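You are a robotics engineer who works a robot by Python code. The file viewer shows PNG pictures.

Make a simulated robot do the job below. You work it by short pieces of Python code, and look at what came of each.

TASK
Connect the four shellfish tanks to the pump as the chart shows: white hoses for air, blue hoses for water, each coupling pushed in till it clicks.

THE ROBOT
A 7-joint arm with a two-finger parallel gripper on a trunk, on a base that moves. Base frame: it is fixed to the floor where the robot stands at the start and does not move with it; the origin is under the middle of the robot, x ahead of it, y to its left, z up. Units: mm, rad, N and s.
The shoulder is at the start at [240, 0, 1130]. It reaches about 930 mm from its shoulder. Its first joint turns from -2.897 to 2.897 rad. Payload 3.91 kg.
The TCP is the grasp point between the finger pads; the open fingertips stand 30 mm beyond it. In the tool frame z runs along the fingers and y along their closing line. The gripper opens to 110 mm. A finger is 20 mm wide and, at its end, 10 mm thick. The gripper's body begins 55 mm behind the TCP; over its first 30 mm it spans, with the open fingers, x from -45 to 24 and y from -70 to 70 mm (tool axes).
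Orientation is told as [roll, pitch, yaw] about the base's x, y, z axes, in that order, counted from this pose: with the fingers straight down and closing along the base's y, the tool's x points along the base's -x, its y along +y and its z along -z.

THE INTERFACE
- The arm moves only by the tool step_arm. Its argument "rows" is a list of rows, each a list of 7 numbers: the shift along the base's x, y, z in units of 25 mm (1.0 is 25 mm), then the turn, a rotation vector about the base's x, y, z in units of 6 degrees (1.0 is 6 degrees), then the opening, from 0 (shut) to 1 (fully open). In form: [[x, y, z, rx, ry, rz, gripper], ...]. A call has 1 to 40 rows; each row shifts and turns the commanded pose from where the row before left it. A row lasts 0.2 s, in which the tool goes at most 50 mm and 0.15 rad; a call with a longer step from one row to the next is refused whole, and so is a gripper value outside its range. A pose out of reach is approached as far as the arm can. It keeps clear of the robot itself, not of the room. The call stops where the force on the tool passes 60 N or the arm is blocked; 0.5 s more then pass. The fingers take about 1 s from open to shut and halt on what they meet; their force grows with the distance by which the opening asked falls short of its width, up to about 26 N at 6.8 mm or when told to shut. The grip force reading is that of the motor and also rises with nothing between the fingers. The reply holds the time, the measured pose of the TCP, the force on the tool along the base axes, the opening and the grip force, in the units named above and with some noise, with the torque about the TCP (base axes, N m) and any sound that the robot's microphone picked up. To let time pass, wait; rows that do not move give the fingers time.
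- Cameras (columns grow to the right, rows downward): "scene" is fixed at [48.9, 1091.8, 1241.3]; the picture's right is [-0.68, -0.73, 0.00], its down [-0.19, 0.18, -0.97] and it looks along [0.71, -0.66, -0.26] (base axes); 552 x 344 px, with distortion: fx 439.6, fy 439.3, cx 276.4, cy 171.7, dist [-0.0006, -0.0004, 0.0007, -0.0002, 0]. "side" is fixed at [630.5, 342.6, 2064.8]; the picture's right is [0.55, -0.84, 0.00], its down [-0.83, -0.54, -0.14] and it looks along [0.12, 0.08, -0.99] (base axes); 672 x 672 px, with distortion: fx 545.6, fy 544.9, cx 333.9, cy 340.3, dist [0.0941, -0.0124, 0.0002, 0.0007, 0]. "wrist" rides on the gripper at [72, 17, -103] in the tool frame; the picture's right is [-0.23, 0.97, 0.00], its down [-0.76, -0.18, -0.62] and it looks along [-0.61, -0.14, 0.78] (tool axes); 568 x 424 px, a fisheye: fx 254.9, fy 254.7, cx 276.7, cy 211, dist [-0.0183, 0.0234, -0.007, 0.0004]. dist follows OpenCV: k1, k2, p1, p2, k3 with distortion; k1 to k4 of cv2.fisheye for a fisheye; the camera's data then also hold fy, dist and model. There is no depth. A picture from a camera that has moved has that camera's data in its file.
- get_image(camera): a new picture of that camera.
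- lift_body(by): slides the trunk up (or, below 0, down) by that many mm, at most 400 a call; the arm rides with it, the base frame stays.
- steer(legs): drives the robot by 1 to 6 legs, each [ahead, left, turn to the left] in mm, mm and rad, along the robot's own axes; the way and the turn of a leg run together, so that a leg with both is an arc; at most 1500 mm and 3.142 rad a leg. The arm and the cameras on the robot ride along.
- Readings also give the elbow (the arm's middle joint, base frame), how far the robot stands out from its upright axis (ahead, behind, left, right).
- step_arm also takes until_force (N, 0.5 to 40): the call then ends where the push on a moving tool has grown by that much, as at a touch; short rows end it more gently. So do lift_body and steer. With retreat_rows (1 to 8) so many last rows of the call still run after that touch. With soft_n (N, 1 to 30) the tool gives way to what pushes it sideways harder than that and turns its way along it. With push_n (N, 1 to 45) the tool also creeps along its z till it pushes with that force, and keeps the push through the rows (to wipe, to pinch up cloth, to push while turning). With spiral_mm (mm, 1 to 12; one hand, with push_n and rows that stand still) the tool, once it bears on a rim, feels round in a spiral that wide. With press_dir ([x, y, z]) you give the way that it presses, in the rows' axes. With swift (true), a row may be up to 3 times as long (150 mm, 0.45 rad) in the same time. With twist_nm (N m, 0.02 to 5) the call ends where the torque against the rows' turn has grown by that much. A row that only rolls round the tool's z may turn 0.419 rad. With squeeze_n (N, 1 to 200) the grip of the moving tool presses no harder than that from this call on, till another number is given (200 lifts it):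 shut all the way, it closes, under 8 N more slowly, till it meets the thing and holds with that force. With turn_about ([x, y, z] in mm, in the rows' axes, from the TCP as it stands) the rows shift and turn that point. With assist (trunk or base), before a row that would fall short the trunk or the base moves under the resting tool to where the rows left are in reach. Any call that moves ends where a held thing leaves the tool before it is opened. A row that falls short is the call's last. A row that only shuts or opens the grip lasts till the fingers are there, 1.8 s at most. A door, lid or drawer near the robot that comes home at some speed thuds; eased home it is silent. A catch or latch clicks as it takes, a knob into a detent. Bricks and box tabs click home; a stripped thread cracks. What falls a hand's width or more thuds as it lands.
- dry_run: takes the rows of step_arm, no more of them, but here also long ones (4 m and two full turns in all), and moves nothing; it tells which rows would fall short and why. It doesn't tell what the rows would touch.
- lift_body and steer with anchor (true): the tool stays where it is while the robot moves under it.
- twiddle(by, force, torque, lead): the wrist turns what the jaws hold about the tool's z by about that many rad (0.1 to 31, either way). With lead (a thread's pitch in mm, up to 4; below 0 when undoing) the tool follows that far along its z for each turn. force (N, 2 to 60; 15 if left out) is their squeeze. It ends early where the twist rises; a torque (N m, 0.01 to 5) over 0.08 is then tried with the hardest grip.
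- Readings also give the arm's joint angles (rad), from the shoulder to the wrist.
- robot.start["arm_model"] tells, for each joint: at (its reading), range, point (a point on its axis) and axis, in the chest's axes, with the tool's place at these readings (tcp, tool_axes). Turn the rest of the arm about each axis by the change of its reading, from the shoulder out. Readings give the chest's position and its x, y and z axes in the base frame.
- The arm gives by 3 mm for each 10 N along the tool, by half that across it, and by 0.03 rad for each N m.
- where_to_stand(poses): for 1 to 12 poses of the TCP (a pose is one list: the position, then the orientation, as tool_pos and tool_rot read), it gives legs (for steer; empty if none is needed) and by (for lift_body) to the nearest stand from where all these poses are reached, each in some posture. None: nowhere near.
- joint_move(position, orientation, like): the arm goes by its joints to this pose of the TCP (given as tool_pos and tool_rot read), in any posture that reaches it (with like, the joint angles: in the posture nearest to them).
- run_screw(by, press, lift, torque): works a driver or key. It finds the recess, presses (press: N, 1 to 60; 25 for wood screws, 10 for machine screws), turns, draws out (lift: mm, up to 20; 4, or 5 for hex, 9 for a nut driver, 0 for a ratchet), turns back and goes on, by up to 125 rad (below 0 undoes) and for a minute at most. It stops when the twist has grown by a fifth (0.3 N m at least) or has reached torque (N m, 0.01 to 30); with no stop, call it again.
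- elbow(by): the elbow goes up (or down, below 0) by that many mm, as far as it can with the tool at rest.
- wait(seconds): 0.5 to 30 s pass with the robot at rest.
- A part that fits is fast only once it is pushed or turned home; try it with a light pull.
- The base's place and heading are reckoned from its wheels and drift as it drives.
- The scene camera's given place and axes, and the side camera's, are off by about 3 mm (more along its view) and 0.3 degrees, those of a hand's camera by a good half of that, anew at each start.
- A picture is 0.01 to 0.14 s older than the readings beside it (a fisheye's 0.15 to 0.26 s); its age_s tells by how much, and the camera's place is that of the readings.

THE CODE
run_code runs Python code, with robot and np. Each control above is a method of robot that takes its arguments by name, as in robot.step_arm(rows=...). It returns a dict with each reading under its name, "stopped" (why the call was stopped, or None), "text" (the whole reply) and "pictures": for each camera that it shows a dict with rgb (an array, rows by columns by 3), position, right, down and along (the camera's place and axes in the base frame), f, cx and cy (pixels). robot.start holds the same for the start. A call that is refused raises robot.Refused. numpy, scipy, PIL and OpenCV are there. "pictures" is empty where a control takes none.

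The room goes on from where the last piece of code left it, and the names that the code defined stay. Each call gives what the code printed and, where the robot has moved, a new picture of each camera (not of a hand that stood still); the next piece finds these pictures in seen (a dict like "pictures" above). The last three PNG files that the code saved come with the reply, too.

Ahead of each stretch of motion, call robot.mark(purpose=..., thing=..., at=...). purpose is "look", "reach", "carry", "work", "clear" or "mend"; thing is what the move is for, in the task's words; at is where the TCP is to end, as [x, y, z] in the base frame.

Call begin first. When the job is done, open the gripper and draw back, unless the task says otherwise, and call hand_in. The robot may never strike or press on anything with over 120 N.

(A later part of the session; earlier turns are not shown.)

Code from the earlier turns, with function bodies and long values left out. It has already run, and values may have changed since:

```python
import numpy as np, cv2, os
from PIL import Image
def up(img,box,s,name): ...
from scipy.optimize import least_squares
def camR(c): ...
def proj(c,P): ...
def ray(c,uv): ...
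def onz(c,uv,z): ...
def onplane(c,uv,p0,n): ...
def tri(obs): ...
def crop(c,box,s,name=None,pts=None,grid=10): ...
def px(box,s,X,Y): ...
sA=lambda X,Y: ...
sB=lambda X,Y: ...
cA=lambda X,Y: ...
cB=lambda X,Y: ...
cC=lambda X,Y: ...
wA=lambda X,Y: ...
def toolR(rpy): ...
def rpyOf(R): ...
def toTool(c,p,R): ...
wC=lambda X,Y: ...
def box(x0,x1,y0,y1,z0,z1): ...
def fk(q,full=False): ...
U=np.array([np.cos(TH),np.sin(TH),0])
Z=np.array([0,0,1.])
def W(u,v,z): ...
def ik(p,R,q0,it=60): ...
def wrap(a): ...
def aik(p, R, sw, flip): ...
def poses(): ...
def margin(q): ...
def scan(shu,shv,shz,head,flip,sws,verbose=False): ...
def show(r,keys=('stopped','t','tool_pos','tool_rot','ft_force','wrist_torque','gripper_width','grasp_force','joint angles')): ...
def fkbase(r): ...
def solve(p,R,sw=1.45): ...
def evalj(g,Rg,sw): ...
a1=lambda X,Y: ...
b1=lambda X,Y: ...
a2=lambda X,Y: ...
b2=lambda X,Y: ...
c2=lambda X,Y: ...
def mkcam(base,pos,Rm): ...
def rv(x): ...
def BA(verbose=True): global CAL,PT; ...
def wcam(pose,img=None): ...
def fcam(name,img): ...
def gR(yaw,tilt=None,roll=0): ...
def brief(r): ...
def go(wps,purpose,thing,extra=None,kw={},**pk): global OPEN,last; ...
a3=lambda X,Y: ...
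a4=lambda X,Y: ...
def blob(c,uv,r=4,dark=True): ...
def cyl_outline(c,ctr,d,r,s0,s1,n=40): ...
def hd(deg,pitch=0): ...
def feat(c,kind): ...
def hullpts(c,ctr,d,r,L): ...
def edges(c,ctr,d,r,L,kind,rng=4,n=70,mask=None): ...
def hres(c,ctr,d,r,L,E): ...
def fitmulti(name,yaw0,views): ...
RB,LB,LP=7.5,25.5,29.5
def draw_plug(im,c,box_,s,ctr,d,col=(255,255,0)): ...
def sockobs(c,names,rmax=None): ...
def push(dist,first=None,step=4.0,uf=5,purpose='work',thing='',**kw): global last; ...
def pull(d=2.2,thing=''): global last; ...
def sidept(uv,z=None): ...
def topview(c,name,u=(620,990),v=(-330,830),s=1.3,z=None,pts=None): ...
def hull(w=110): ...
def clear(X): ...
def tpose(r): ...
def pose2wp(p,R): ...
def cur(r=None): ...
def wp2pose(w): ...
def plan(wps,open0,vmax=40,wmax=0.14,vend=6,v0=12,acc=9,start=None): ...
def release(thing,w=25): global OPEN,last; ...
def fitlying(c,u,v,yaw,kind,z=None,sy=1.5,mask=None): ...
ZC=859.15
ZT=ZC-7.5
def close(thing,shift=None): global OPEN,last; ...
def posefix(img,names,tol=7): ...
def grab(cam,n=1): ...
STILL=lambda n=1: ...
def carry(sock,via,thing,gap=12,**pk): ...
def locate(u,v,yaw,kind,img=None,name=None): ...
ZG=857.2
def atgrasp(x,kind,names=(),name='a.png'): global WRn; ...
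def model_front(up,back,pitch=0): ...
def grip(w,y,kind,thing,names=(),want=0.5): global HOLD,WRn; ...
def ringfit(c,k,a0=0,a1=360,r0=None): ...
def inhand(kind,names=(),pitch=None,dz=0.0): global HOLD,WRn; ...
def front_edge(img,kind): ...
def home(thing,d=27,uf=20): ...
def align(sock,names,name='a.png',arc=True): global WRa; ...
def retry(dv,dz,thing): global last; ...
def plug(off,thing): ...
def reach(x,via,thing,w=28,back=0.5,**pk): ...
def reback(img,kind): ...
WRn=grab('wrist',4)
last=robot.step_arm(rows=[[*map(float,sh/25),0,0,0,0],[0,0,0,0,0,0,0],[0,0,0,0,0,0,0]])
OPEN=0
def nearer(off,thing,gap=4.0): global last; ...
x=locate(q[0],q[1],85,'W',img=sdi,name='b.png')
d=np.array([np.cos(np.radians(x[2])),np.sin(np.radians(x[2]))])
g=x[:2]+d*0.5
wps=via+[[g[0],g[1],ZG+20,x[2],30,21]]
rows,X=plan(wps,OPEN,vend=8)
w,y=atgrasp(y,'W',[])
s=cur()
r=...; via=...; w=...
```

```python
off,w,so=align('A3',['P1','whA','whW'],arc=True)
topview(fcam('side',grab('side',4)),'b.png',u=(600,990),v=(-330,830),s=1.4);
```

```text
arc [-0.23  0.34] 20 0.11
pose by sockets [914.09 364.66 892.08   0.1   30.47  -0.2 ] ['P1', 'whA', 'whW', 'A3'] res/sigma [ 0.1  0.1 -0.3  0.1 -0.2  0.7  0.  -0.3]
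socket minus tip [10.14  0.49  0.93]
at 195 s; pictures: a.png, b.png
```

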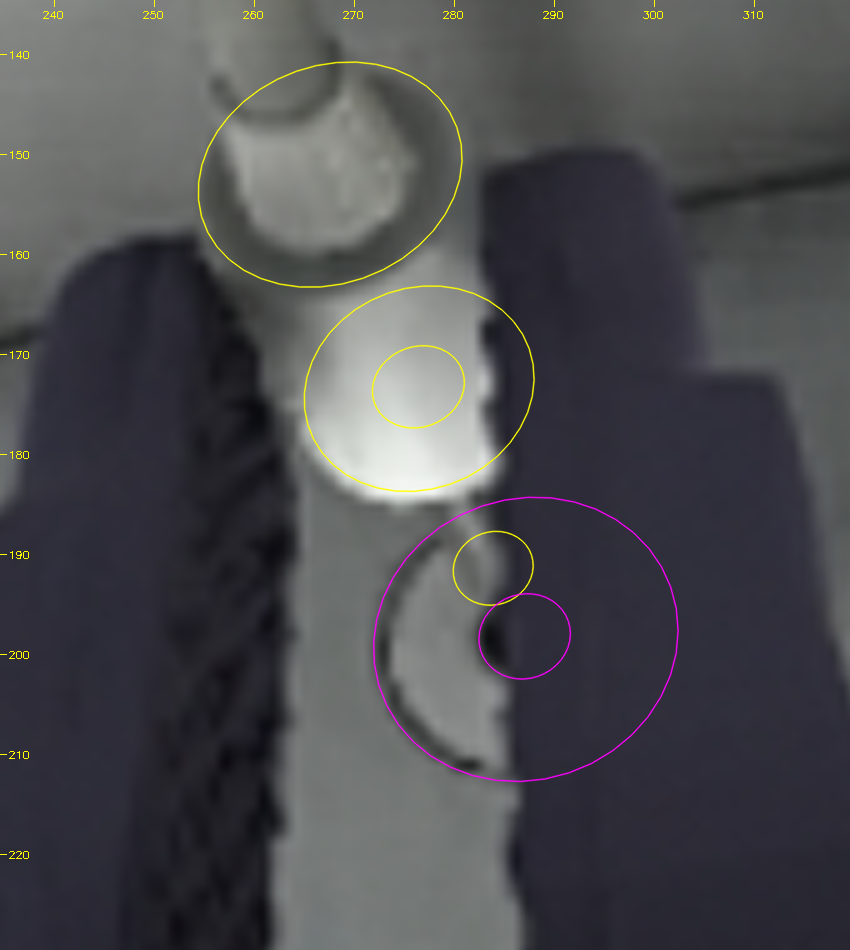

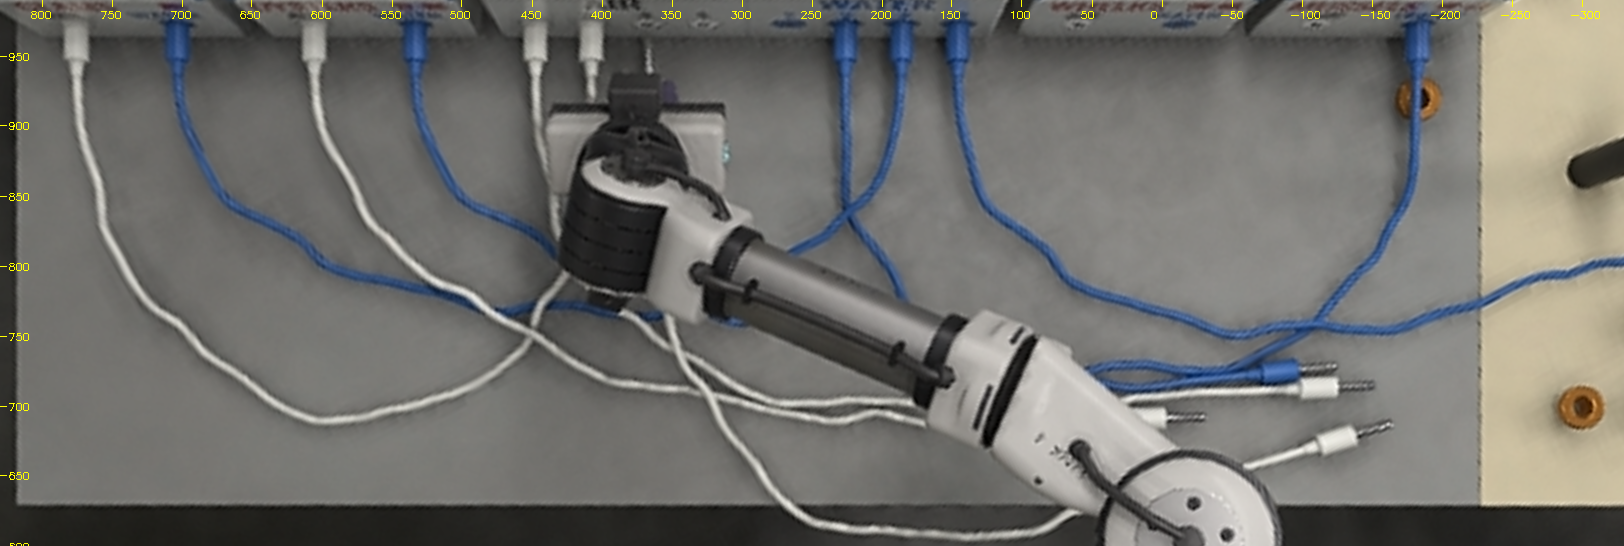

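```python
off[2]-=0.1
ok=plug(off,'white hose coupling into pump air 3');print(ok)
sdi=grab('side',5)
topview(fcam('side',sdi),'a.png',u=(590,990),v=(-330,830),s=1.4);
```

```text
stopped None | at [933.17 365.52 893.07   0.12  30.4   -0.23] | F [-1.9, -1.1, -0.3] M [-0.02, 0.04, 0.0] | w 14.3 gf 25.4 | q [0.618, 1.696, -1.761, 1.847, 1.122, -1.155, 1.271] ch [204.5, 308.2, 1130.6]
   >> joints allow a turn about the tool's z of: [3.84, -4.363]
   F table [-2.  -0.9 -0.3]
stopped None | at [952.61 365.63 892.9    0.16  29.57  -0.23] | F [-14.6, -2.1, -1.1] M [-0.07, 0.42, -0.03] | w 14.2 gf 26.3 | q [0.581, 1.696, -1.759, 1.758, 1.169, -1.141, 1.208] ch [203.2, 307.0, 1126.6]
   >> joints allow a turn about the tool's z of: [3.84, -4.363]
   >> heard: snap
   F table [-14.74  -0.62  -1.1 ]
stopped None | at [952.8  365.84 893.5    0.27  30.59  -0.03] | F [2.2, 1.6, -0.6] M [0.06, -0.02, 0.04] | w 14.2 gf 26.4 | q [0.592, 1.695, -1.759, 1.777, 1.143, -1.136, 1.225] ch [204.6, 308.8, 1127.3]
   >> mean force: [1.02, 1.77, -0.51]
   >> joints allow a turn about the tool's z of: [3.84, -4.363]
moved back -0.1955564413058255
True
at 199 s; pictures: scene, wrist, side, a.png
```

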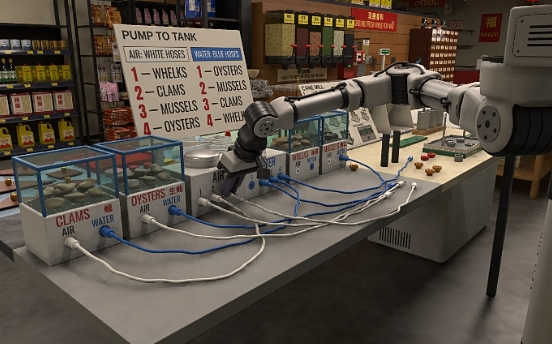

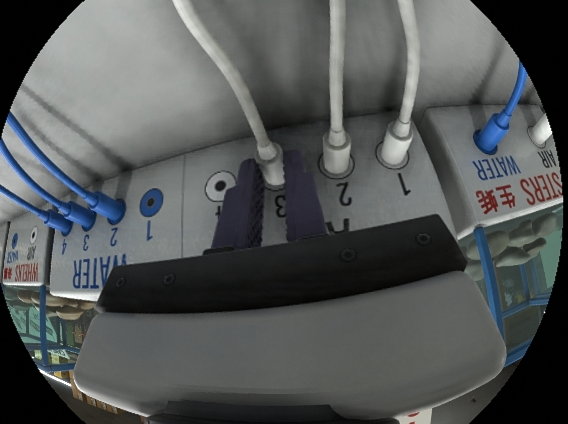

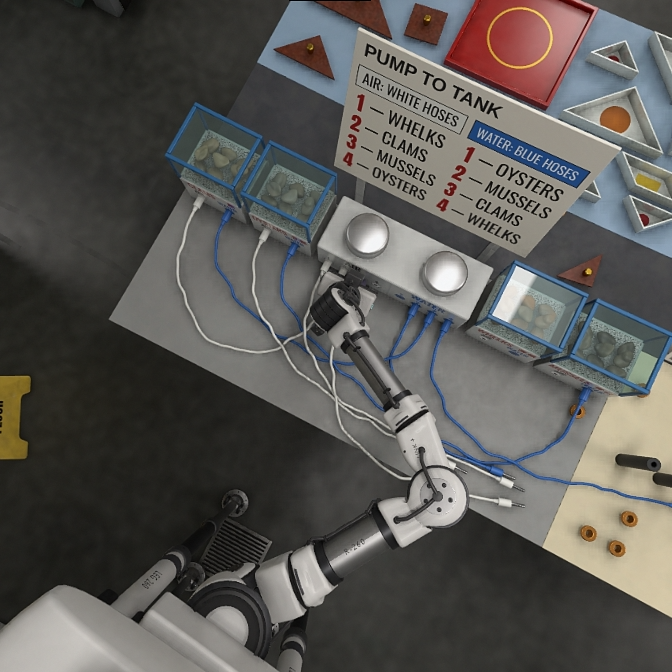

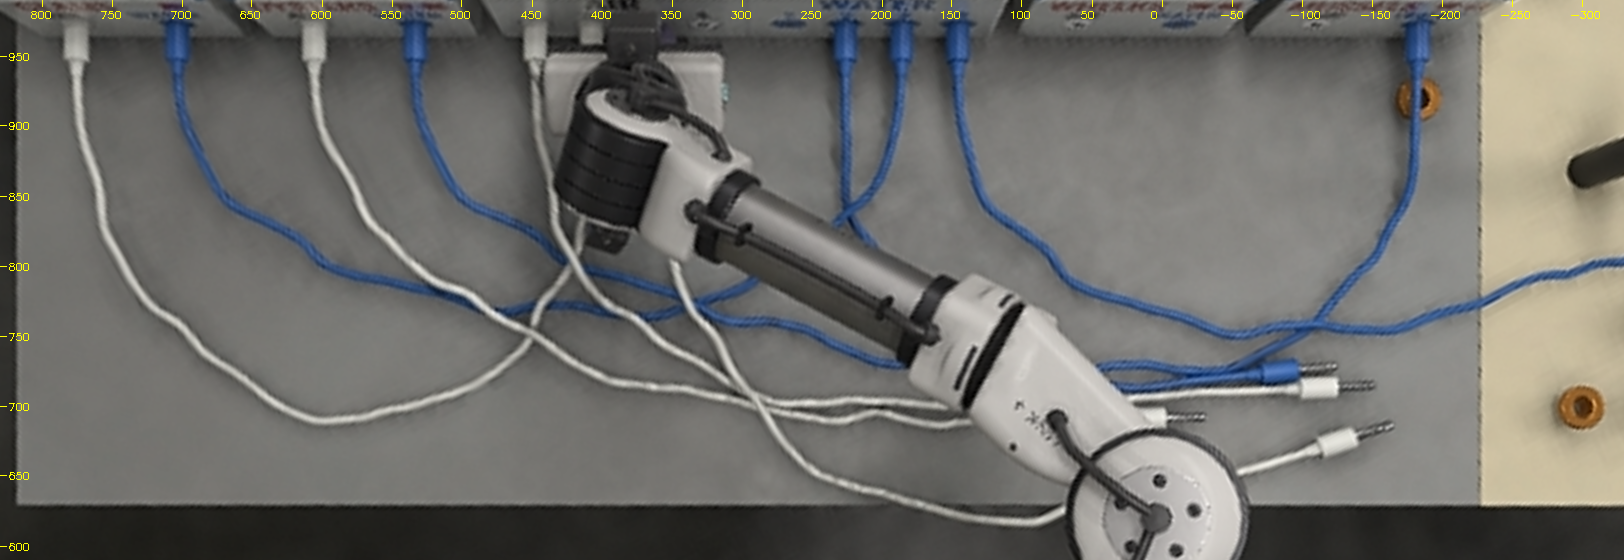

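```python
s=cur();release('white hose coupling in pump air 3',w=23)
x=np.array([691.5,10.0,-88.0])
via=[[s[0]-14,s[1],s[2]+30,0,30,23],[820,220,945,-42,30,22],[710,45,910,-83,30,21]]
wps=via+[[x[0],x[1]-1.5,ZG+22,x[2],30,21]]
rows,X=plan(wps,OPEN,vend=6);t=robot.dry_run(rows=rows)['text'];print(t[:300])
if 'every row' in t:
    r=go(wps,'reach','white hose coupling for pump air 4',vend=6,extra=[[0,0,0,0,0,0,21/110]])
    def hover(x,kind,names):
        global WRn
        WRn=grab('wrist',4);pp=posefix(WRn,names,5);w=pose2wp(*pp);c=wcam(pp,WRn)
        y=fitlying(c,x[0],x[1],x[2],kind,mask=lambda p:True)
        d=hd(w[3]);rel=W(y[0],y[1],0)-W(w[0],w[1],0);print('coupling ahead %.1f left %.1f, grip z %.1f'%(rel@d,rel@np.cross(Z,d),w[2]))
        bx=(215,85,325,195);im=crop(c,bx,8);draw_plug(im,c,bx,8,W(y[0],y[1],ZC),hd(y[2]));Image.fromarray(im).save('a.png')
        topview(c,'b.png',u=(x[0]-55,x[0]+55),v=(x[1]-70,x[1]+70),s=6,z=ZT+4)
        return w,y
    w,y=hover(x,'W',['muA'])
```

```text
stopped None | at [952.3  364.42 891.6   -0.35  30.62  -0.07] | F [0.7, 0.7, -0.4] M [0.01, 0.0, -0.03] | w 23.3 gf 0.0 | q [0.592, 1.693, -1.761, 1.778, 1.138, -1.14, 1.237] ch [204.4, 308.7, 1127.3]
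   >> mean force: [0.91, 0.98, 0.28]
   >> joints allow a turn about the tool's z of: [3.84, -4.363]
every row is in reach
19 rows, clearance (5.3, 22.6)
stopped None | at [690.32   8.62 880.97 -87.76  29.89  -0.12] | F [0.8, 0.9, -0.5] M [-0.02, 0.01, 0.02] | w 21.5 gf 0.1 | q [1.36, 1.799, -1.833, 2.211, 1.206, -1.573, 2.316] ch [204.4, 308.3, 1130.8]
   >> joints allow a turn about the tool's z of: [0.873, -3.491]
[('muA', [-0.2, -0.1])]
pose by sockets [690.4    8.67 881.09 -87.76  29.89  -0.12] res [0.06 0.03]
fit [692.14   3.74 -87.69] rms 0.82 38
coupling ahead 5.0 left 1.5, grip z 881.1
at 204 s; pictures: scene, wrist, side, a.png, b.png
```

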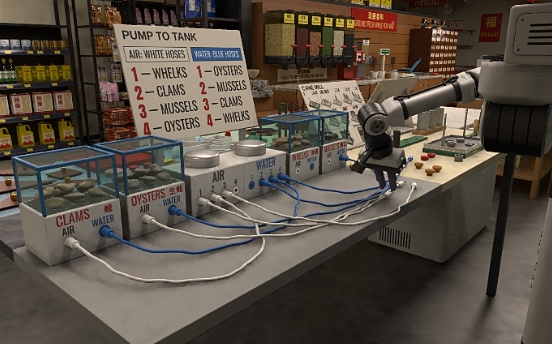

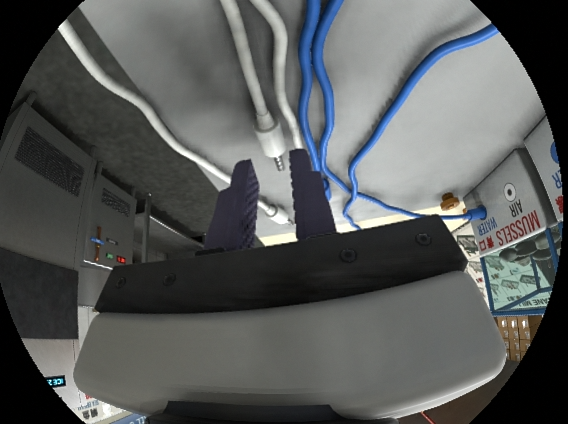

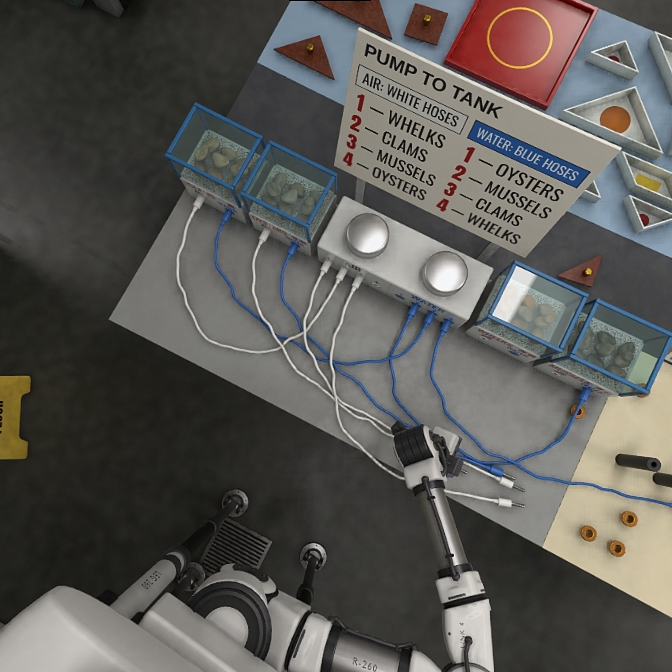

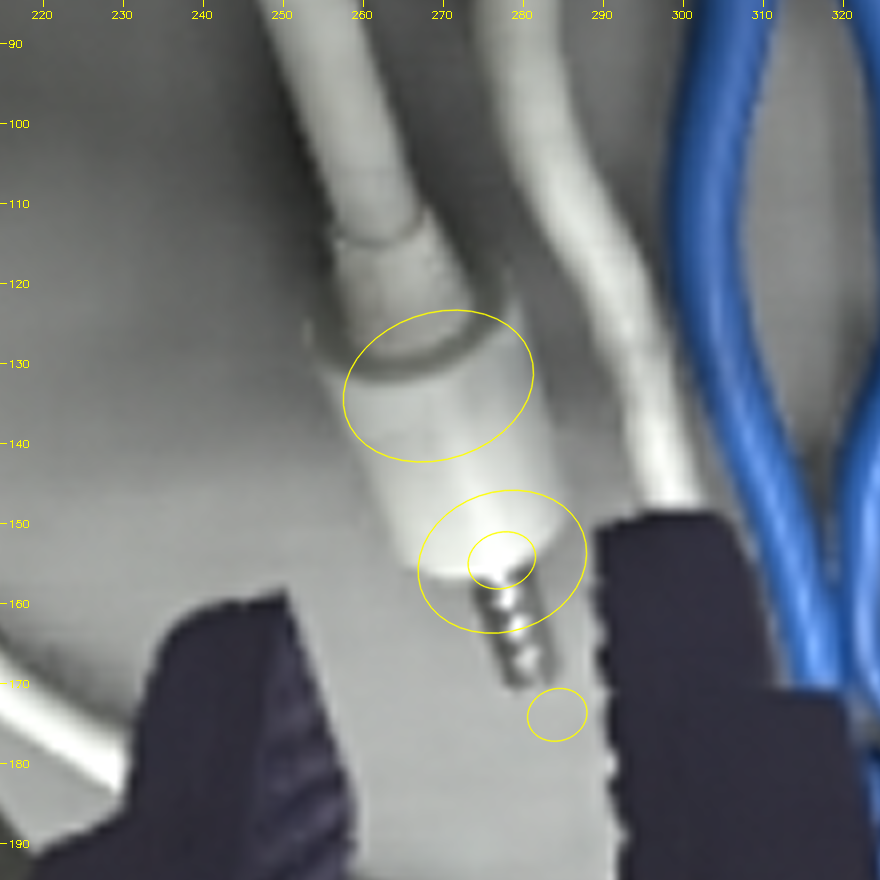

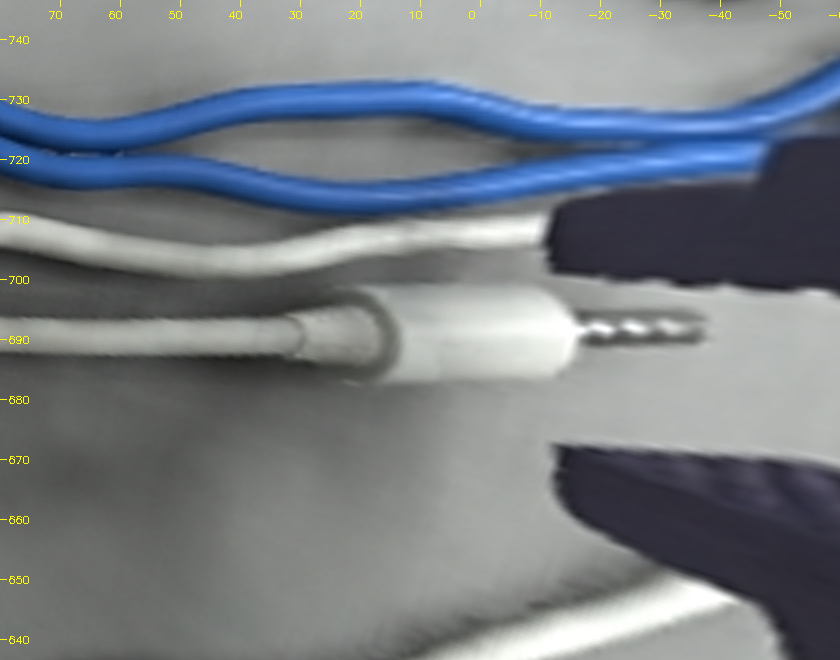

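```python
def fit2(c,x,kind):
    x0=np.array(x,float);x=x0.copy()
    for rng in(2.5,2,1.5):
        E=edges(c,W(x[0],x[1],ZC),hd(x[2]),RB,LB,kind,rng=rng,mask=lambda p:True)
        s=least_squares(lambda y:np.r_[hres(c,W(y[0],y[1],ZC),hd(y[2]),RB,LB,E),(y[2]-x0[2])/0.75],x,loss='soft_l1',f_scale=0.4);x=s.x
    print('fit2',x,'rms',np.sqrt(np.mean(s.fun**2)).round(2),len(E));return x
pp=posefix(WRn,['muA'],5);c=wcam(pp,WRn);y=fit2(c,[691.2,12,-88],'W')
bx=(215,85,325,195);im=crop(c,bx,8);draw_plug(im,c,bx,8,W(y[0],y[1],ZC),hd(y[2]));Image.fromarray(im).save('b.png')
def down(y,thing,names,kind,ahead=1.5,z=860.5,w_=21,lat=0.0):
    d2=np.array([np.cos(np.radians(y[2])),np.sin(np.radians(y[2]))]);g=y[:2]+ahead*d2+lat*np.array([-d2[1],d2[0]])
    r=go([[g[0],g[1],870,y[2],30,w_],[g[0],g[1],z,y[2],30,w_]],'reach',thing,vmax=8,vend=2.5,kw=dict(until_force=2.5),extra=[[0,0,0,0,0,0,w_/110]])
    return atgrasp(y,kind,names)
if abs(y[1]-12)<2.5 and abs(y[0]-691.2)<1.5:
    x=y.copy();w,y=down(x,'white hose coupling for pump air 4',['muA'],'W')
```

```text
[('muA', [-0.2, -0.1])]
pose by sockets [690.4    8.67 881.09 -87.76  29.89  -0.12] res [0.06 0.03]
fit2 [691.67  12.52 -88.43] rms 0.39 39
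5 rows, clearance (215.9, 3.9)
stopped stopped in row 5: the force on the tool changed by as much as was asked; the commanded pose now lies on the row's line, as far along as the tool got | at [691.6   11.71 863.   -88.19  29.94  -0.03] | F [0.4, 0.1, 1.6] M [-0.01, 0.0, 0.01] | w 21.5 gf 0.0 | q [1.339, 1.766, -1.869, 2.199, 1.168, -1.573, 2.342] ch [204.2, 308.3, 1130.8]
   >> joints allow a turn about the tool's z of: [0.873, -5.411]
   >> stopped in row 5: the force on the tool changed by as much as was asked; the commanded pose now lies on the row's line, as far along as the tool got
[('muA', [0.1, 0.2])]
pose by sockets [691.56  11.7  862.84 -88.19  29.94  -0.04] res [-0.04 -0.05]
fit [692.36   3.82 -86.74] rms 0.96 34
coupling ahead 7.9 left 0.6, grip z 862.8
at 206 s; pictures: scene, wrist, side, b.png, a.png
```

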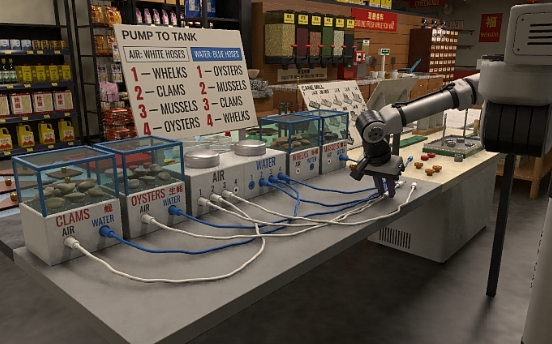

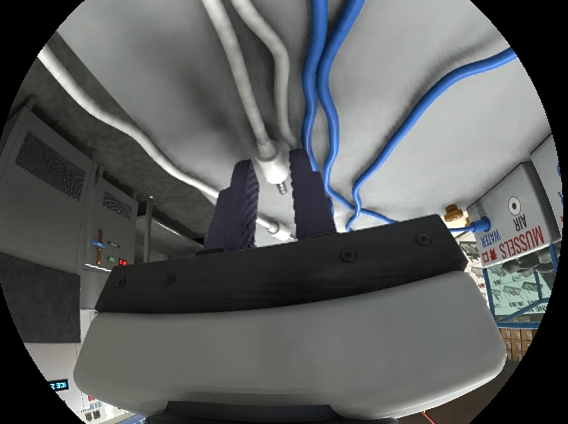

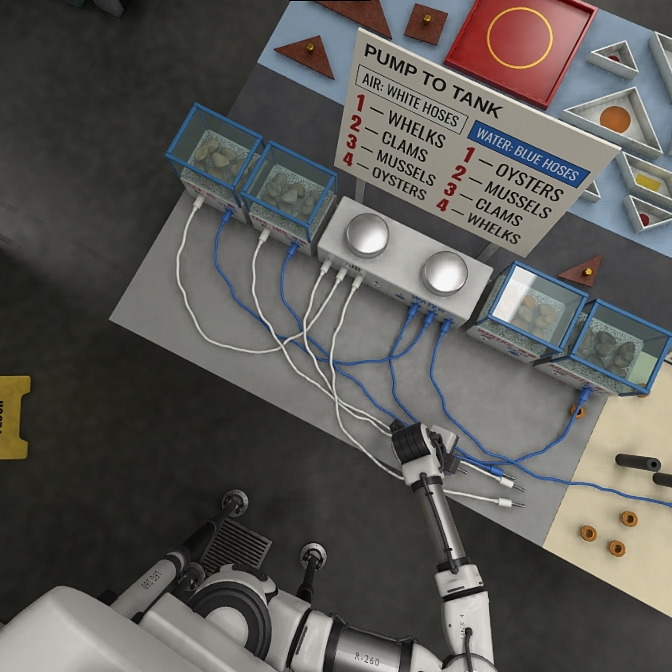

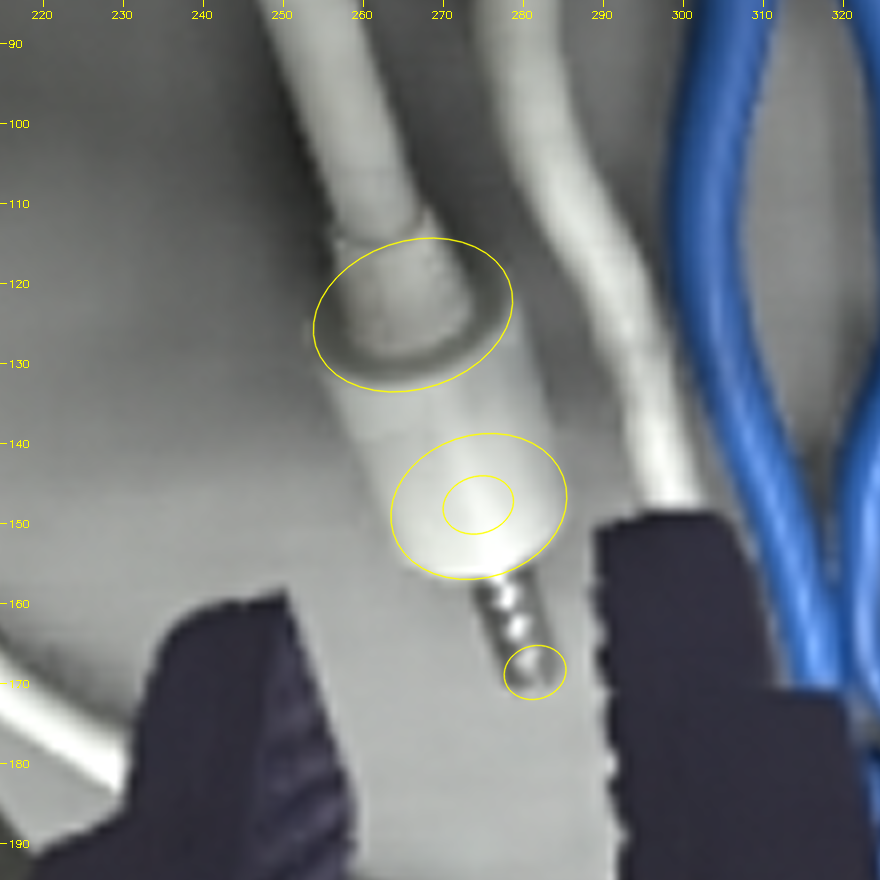

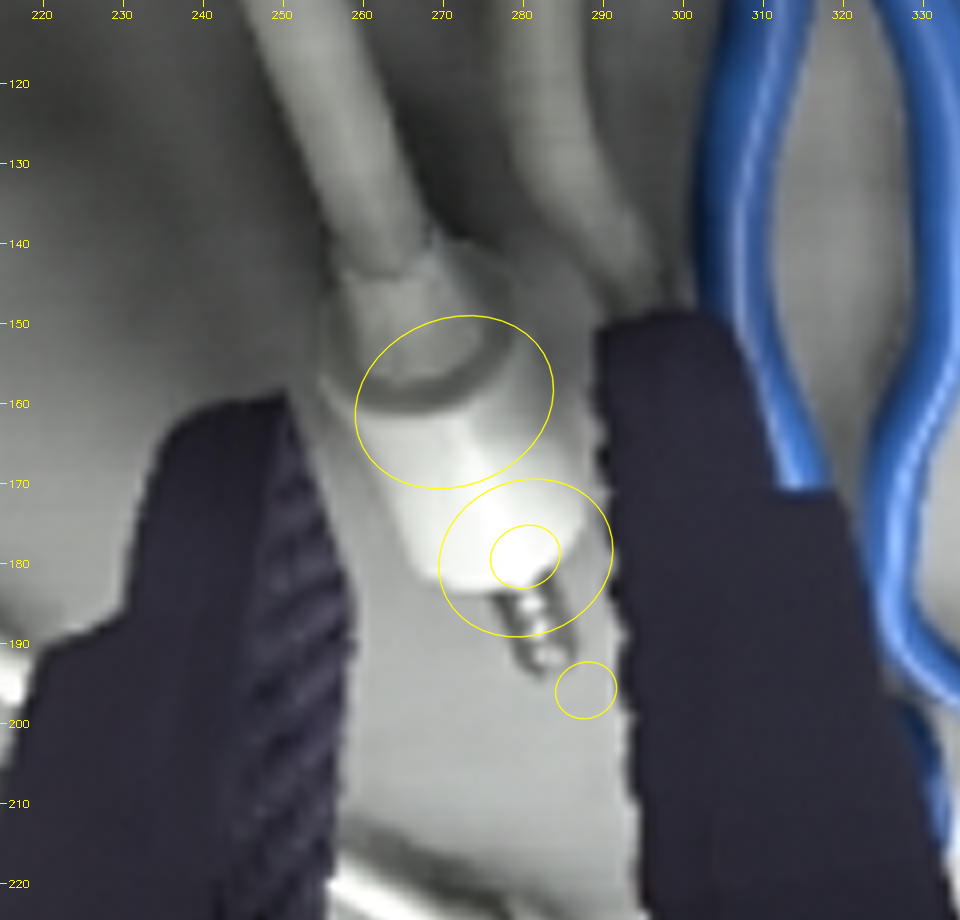

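```python
close('white hose coupling for pump air 4',shift=hd(w[3])*0.6-Z*0.2)
s=cur();HOLD=dict(up=ZC-s[2]-0.3,back=1.6,pitch=30-s[4],side=0.1);reback(grab('wrist',3),'W')
if 13.5<last['gripper_width']<15.2:
    via=[[s[0]+2,s[1]+1,s[2]+18,-88,30,0],[765,60,918,-70,30,0],[850,190,925,-35,30,0],[885,300,912,-6,30,0]]
    r=carry('A4',via,'white hose coupling for pump air 4',vmax=32,gap=10)
    reback(grab('wrist',2),'W')
    off,w,so=align('A4',['whA','whW','muA'],arc=True)
    topview(fcam('side',grab('side',4)),'b.png',u=(590,990),v=(-330,830),s=1.4);
```

```text
stopped None | at [692.96  11.48 862.6  -88.08  29.93   0.04] | F [0.6, 0.2, 2.1] M [0.0, -0.06, -0.02] | w 14.5 gf 26.6 | q [1.337, 1.765, -1.869, 2.197, 1.166, -1.571, 2.34] ch [204.2, 308.4, 1130.8]
   >> mean force: [0.69, 0.59, 2.67]
   >> joints allow a turn about the tool's z of: [0.873, -5.411]
front 183.03957776059534 {'up': np.float64(-3.7476843800090363), 'back': 2.5725364195135785, 'pitch': np.float64(0.06557198909288786), 'side': 0.1}
19 rows, clearance (42.6, 6.0)
stopped None | at [914.57 325.97 893.82  -0.34  29.98  -0.22] | F [-0.1, -1.1, -1.5] M [0.01, -0.03, 0.01] | w 14.5 gf 26.2 | q [0.73, 1.723, -1.766, 1.93, 1.136, -1.129, 1.255] ch [205.0, 307.9, 1129.2]
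   >> joints allow a turn about the tool's z of: [4.014, -4.363]
front 182.99355476028586 {'up': np.float64(-3.7476843800090363), 'back': 2.6368869834193833, 'pitch': np.float64(0.06557198909288786), 'side': 0.1}
arc [-0.1   0.68] 21 0.13
pose by sockets [913.82 325.93 893.16  -0.34  29.97  -0.27] ['whA', 'whW', 'muA', 'A4'] res/sigma [ 0.2  0.3 -0.7  0.4  0.2 -0.  -0.  -0.3]
socket minus tip [11.27  0.27  0.53]
at 211 s; pictures: scene, wrist, side, a.png, b.png
```

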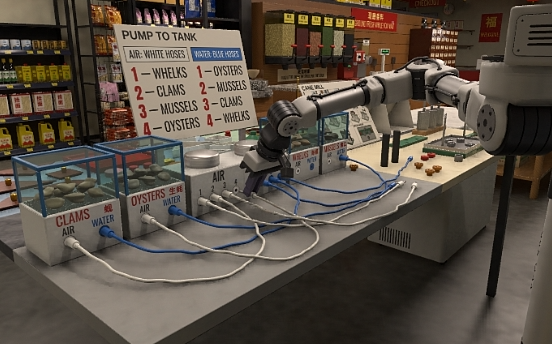

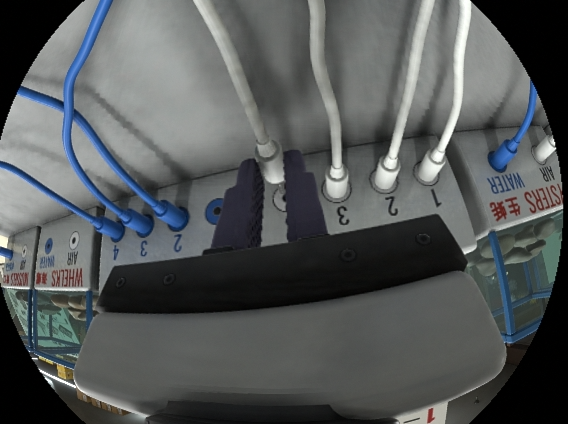

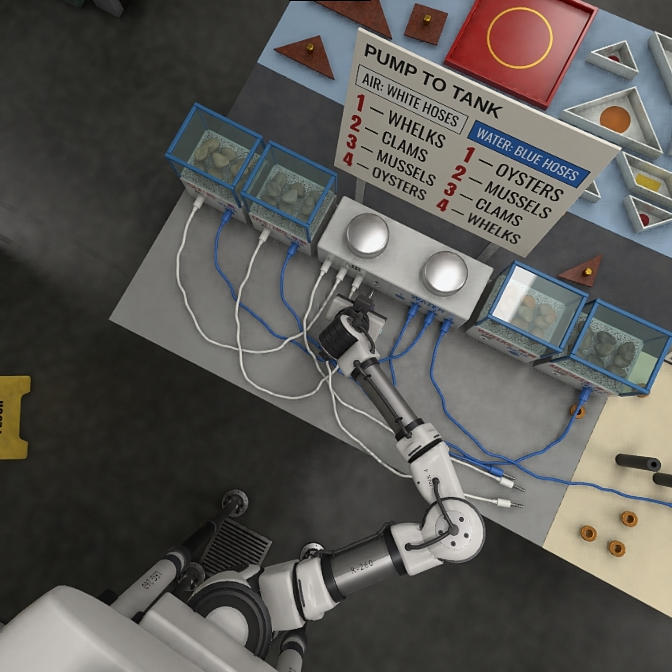

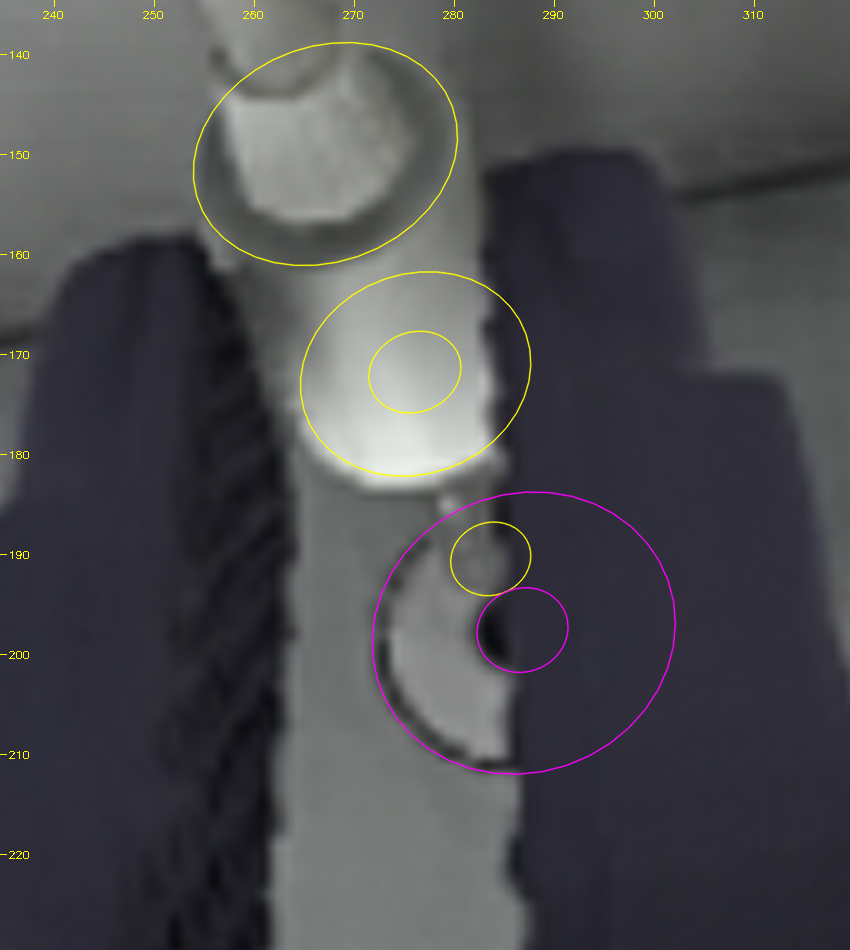

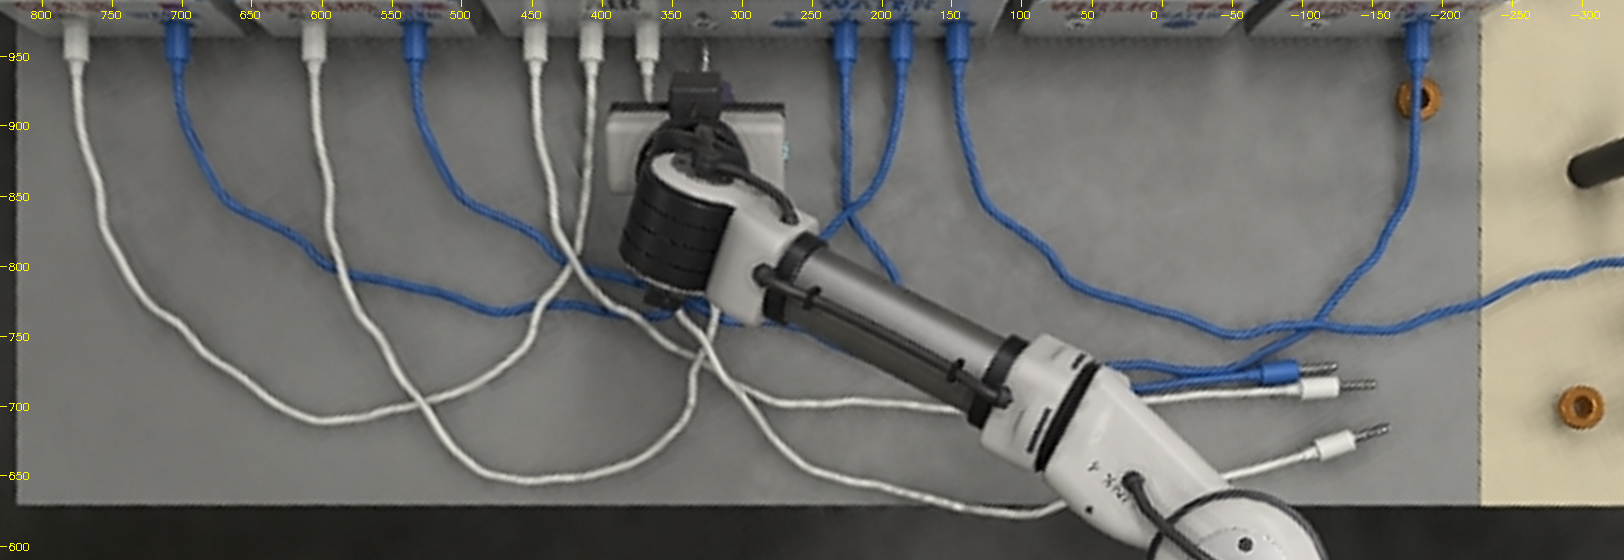

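```python
off[2]+=0.1
ok=plug(off,'white hose coupling into pump air 4');print(ok)
sdi=grab('side',6)
topview(fcam('side',sdi),'a.png',u=(590,990),v=(-330,830),s=1.4)
x=locate(725,-84,-85,'B',img=sdi,name='b.png')
```

```text
stopped None | at [934.95 326.71 893.93   0.01  29.84  -0.09] | F [-3.0, 2.3, -0.5] M [0.05, 0.05, 0.14] | w 14.5 gf 26.2 | q [0.7, 1.71, -1.77, 1.855, 1.155, -1.11, 1.203] ch [205.1, 308.0, 1131.8]
   >> joints allow a turn about the tool's z of: [4.014, -4.363]
   F table [-2.75  2.59 -0.5 ]
stopped None | at [952.99 327.33 893.74  -0.07  28.86  -0.13] | F [-15.7, -0.9, 1.1] M [0.0, 0.42, 0.03] | w 14.5 gf 26.1 | q [0.66, 1.714, -1.77, 1.765, 1.21, -1.1, 1.14] ch [201.9, 308.7, 1127.8]
   >> joints allow a turn about the tool's z of: [3.84, -4.189]
   >> heard: snap
   F table [-15.71   0.68   1.1 ]
stopped None | at [953.43 326.5  893.5   -0.06  30.09  -0.04] | F [2.3, 2.9, -1.2] M [0.07, -0.06, 0.1] | w 14.5 gf 25.7 | q [0.672, 1.712, -1.77, 1.787, 1.178, -1.093, 1.162] ch [204.6, 309.3, 1127.6]
   >> mean force: [3.36, 2.51, -0.08]
   >> joints allow a turn about the tool's z of: [3.84, -4.189]
moved back -0.4366888487033975
True
side fit [724.23 -81.26 -84.4 ] 51
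at 216 s; pictures: scene, wrist, side, a.png, b.png
```

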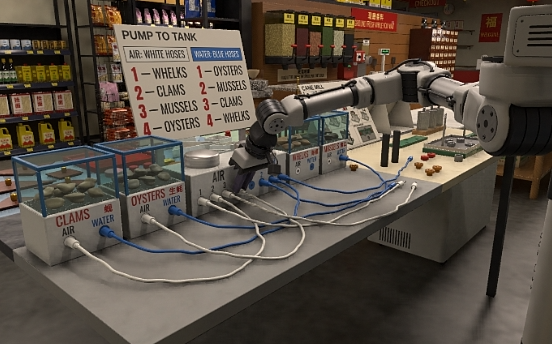

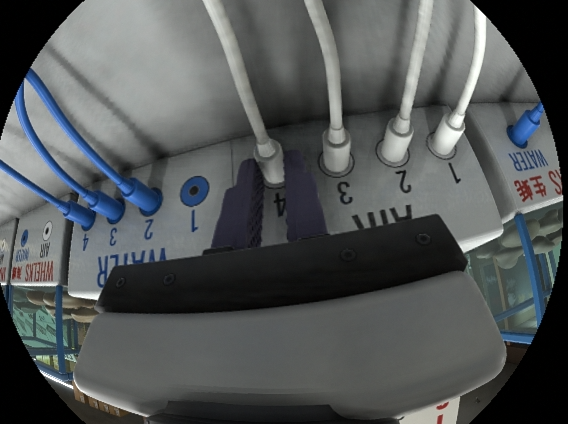

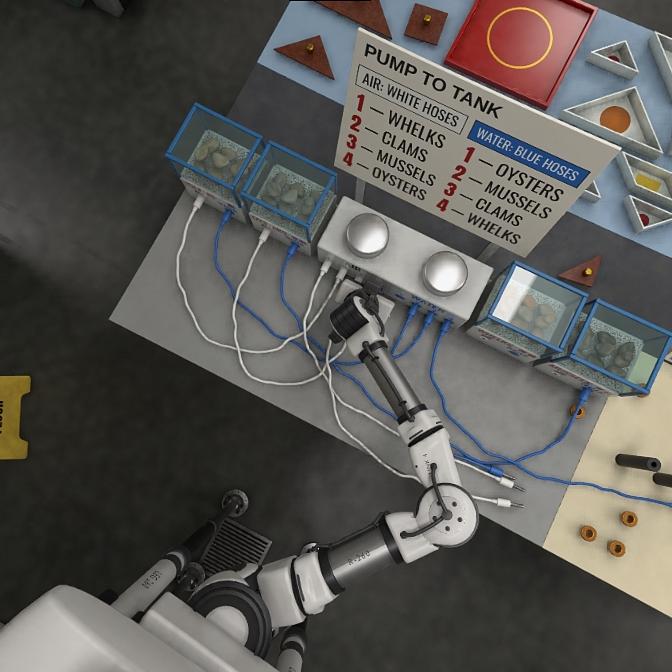

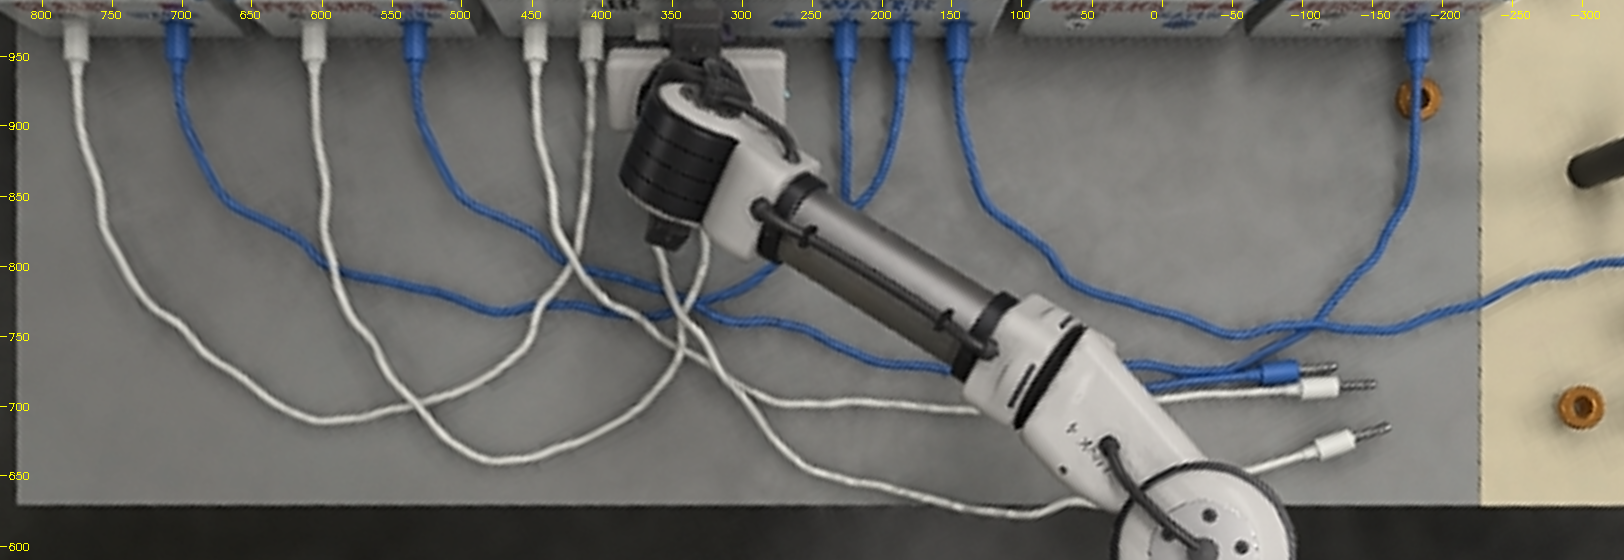

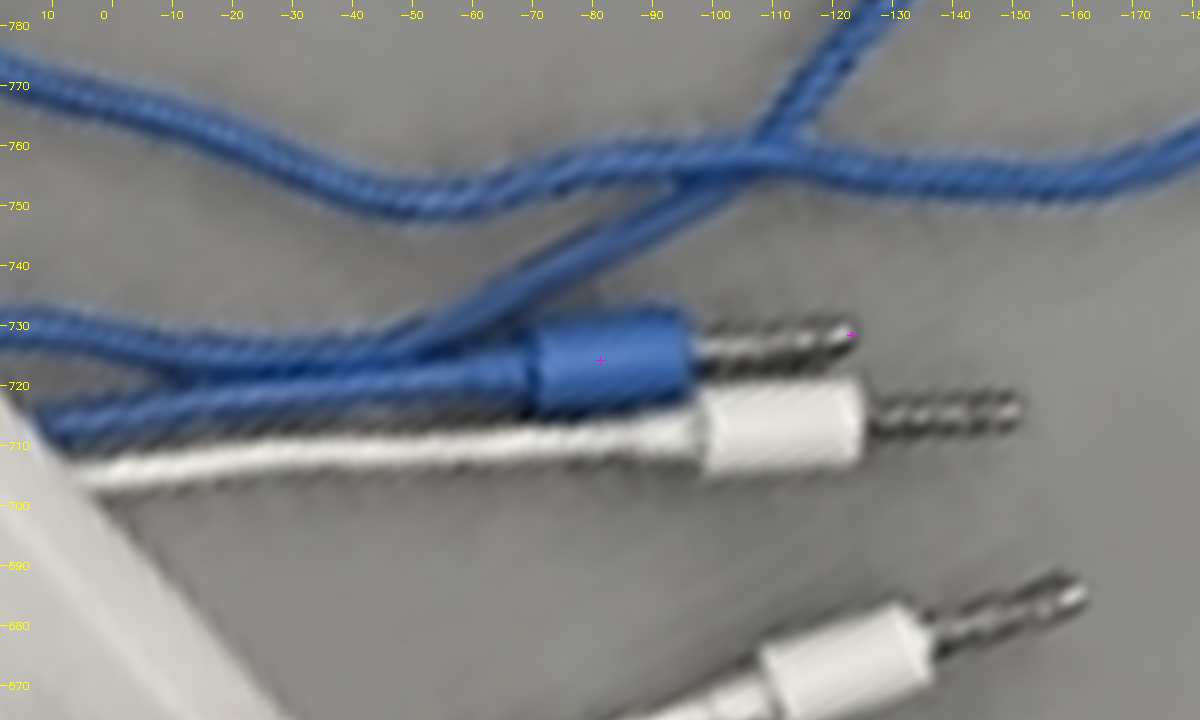

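```python
s=cur();release('white hose coupling in pump air 4',w=23)
x=np.array([724.3,-82.0,-84.4])
via=[[s[0]-14,s[1],s[2]+30,0,30,23],[835,150,945,-42,30,22],[735,-45,910,-80,30,21]]
wps=via+[[x[0],x[1]-1.0,ZG+22,x[2],30,21]]
rows,X=plan(wps,OPEN,vend=6);t=robot.dry_run(rows=rows)['text'];print(t[:300])
def hover(x,kind,names):
    global WRn
    WRn=grab('wrist',4);pp=posefix(WRn,names,5);w=pose2wp(*pp);c=wcam(pp,WRn)
    y=fit2(c,x,kind)
    d=hd(w[3]);rel=W(y[0],y[1],0)-W(w[0],w[1],0);print('coupling ahead %.1f left %.1f, grip z %.1f'%(rel@d,rel@np.cross(Z,d),w[2]))
    bx=(215,95,335,215);im=crop(c,bx,8);draw_plug(im,c,bx,8,W(y[0],y[1],ZC),hd(y[2]));Image.fromarray(im).save('a.png')
    topview(c,'b.png',u=(x[0]-55,x[0]+55),v=(x[1]-70,x[1]+70),s=6,z=ZT+4)
    return w,y
if 'every row' in t:
    r=go(wps,'reach','blue hose coupling for pump water 1',vend=6,extra=[[0,0,0,0,0,0,21/110]])
    w,y=hover(x,'B',['muA'])
```

```text
stopped None | at [953.64 327.28 893.74  -0.02  30.11   0.09] | F [-0.3, 1.0, 0.2] M [-0.01, 0.0, -0.01] | w 22.7 gf 0.0 | q [0.67, 1.71, -1.768, 1.785, 1.178, -1.093, 1.162] ch [204.3, 309.1, 1127.6]
   >> mean force: [-0.2, 0.32, -0.02]
   >> joints allow a turn about the tool's z of: [3.84, -4.189]
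every row is in reach
19 rows, clearance (4.0, 22.6)
stopped None | at [722.39 -83.71 878.15 -84.28  29.71  -0.13] | F [-0.7, 0.4, -0.6] M [0.01, -0.03, -0.01] | w 21.6 gf 0.0 | q [1.421, 1.789, -1.845, 1.986, 1.173, -1.433, 2.007] ch [204.3, 309.1, 1127.1]
   >> joints allow a turn about the tool's z of: [1.396, -2.967]
[('muA', [1.4, -1.8])]
pose by sockets [721.92 -85.55 878.65 -84.31  29.71  -0.11] res [-0.2   0.26]
fit2 [724.48 -80.38 -84.2 ] rms 0.25 50
coupling ahead -4.9 left 3.1, grip z 878.6
at 221 s; pictures: scene, wrist, side, a.png, b.png
```

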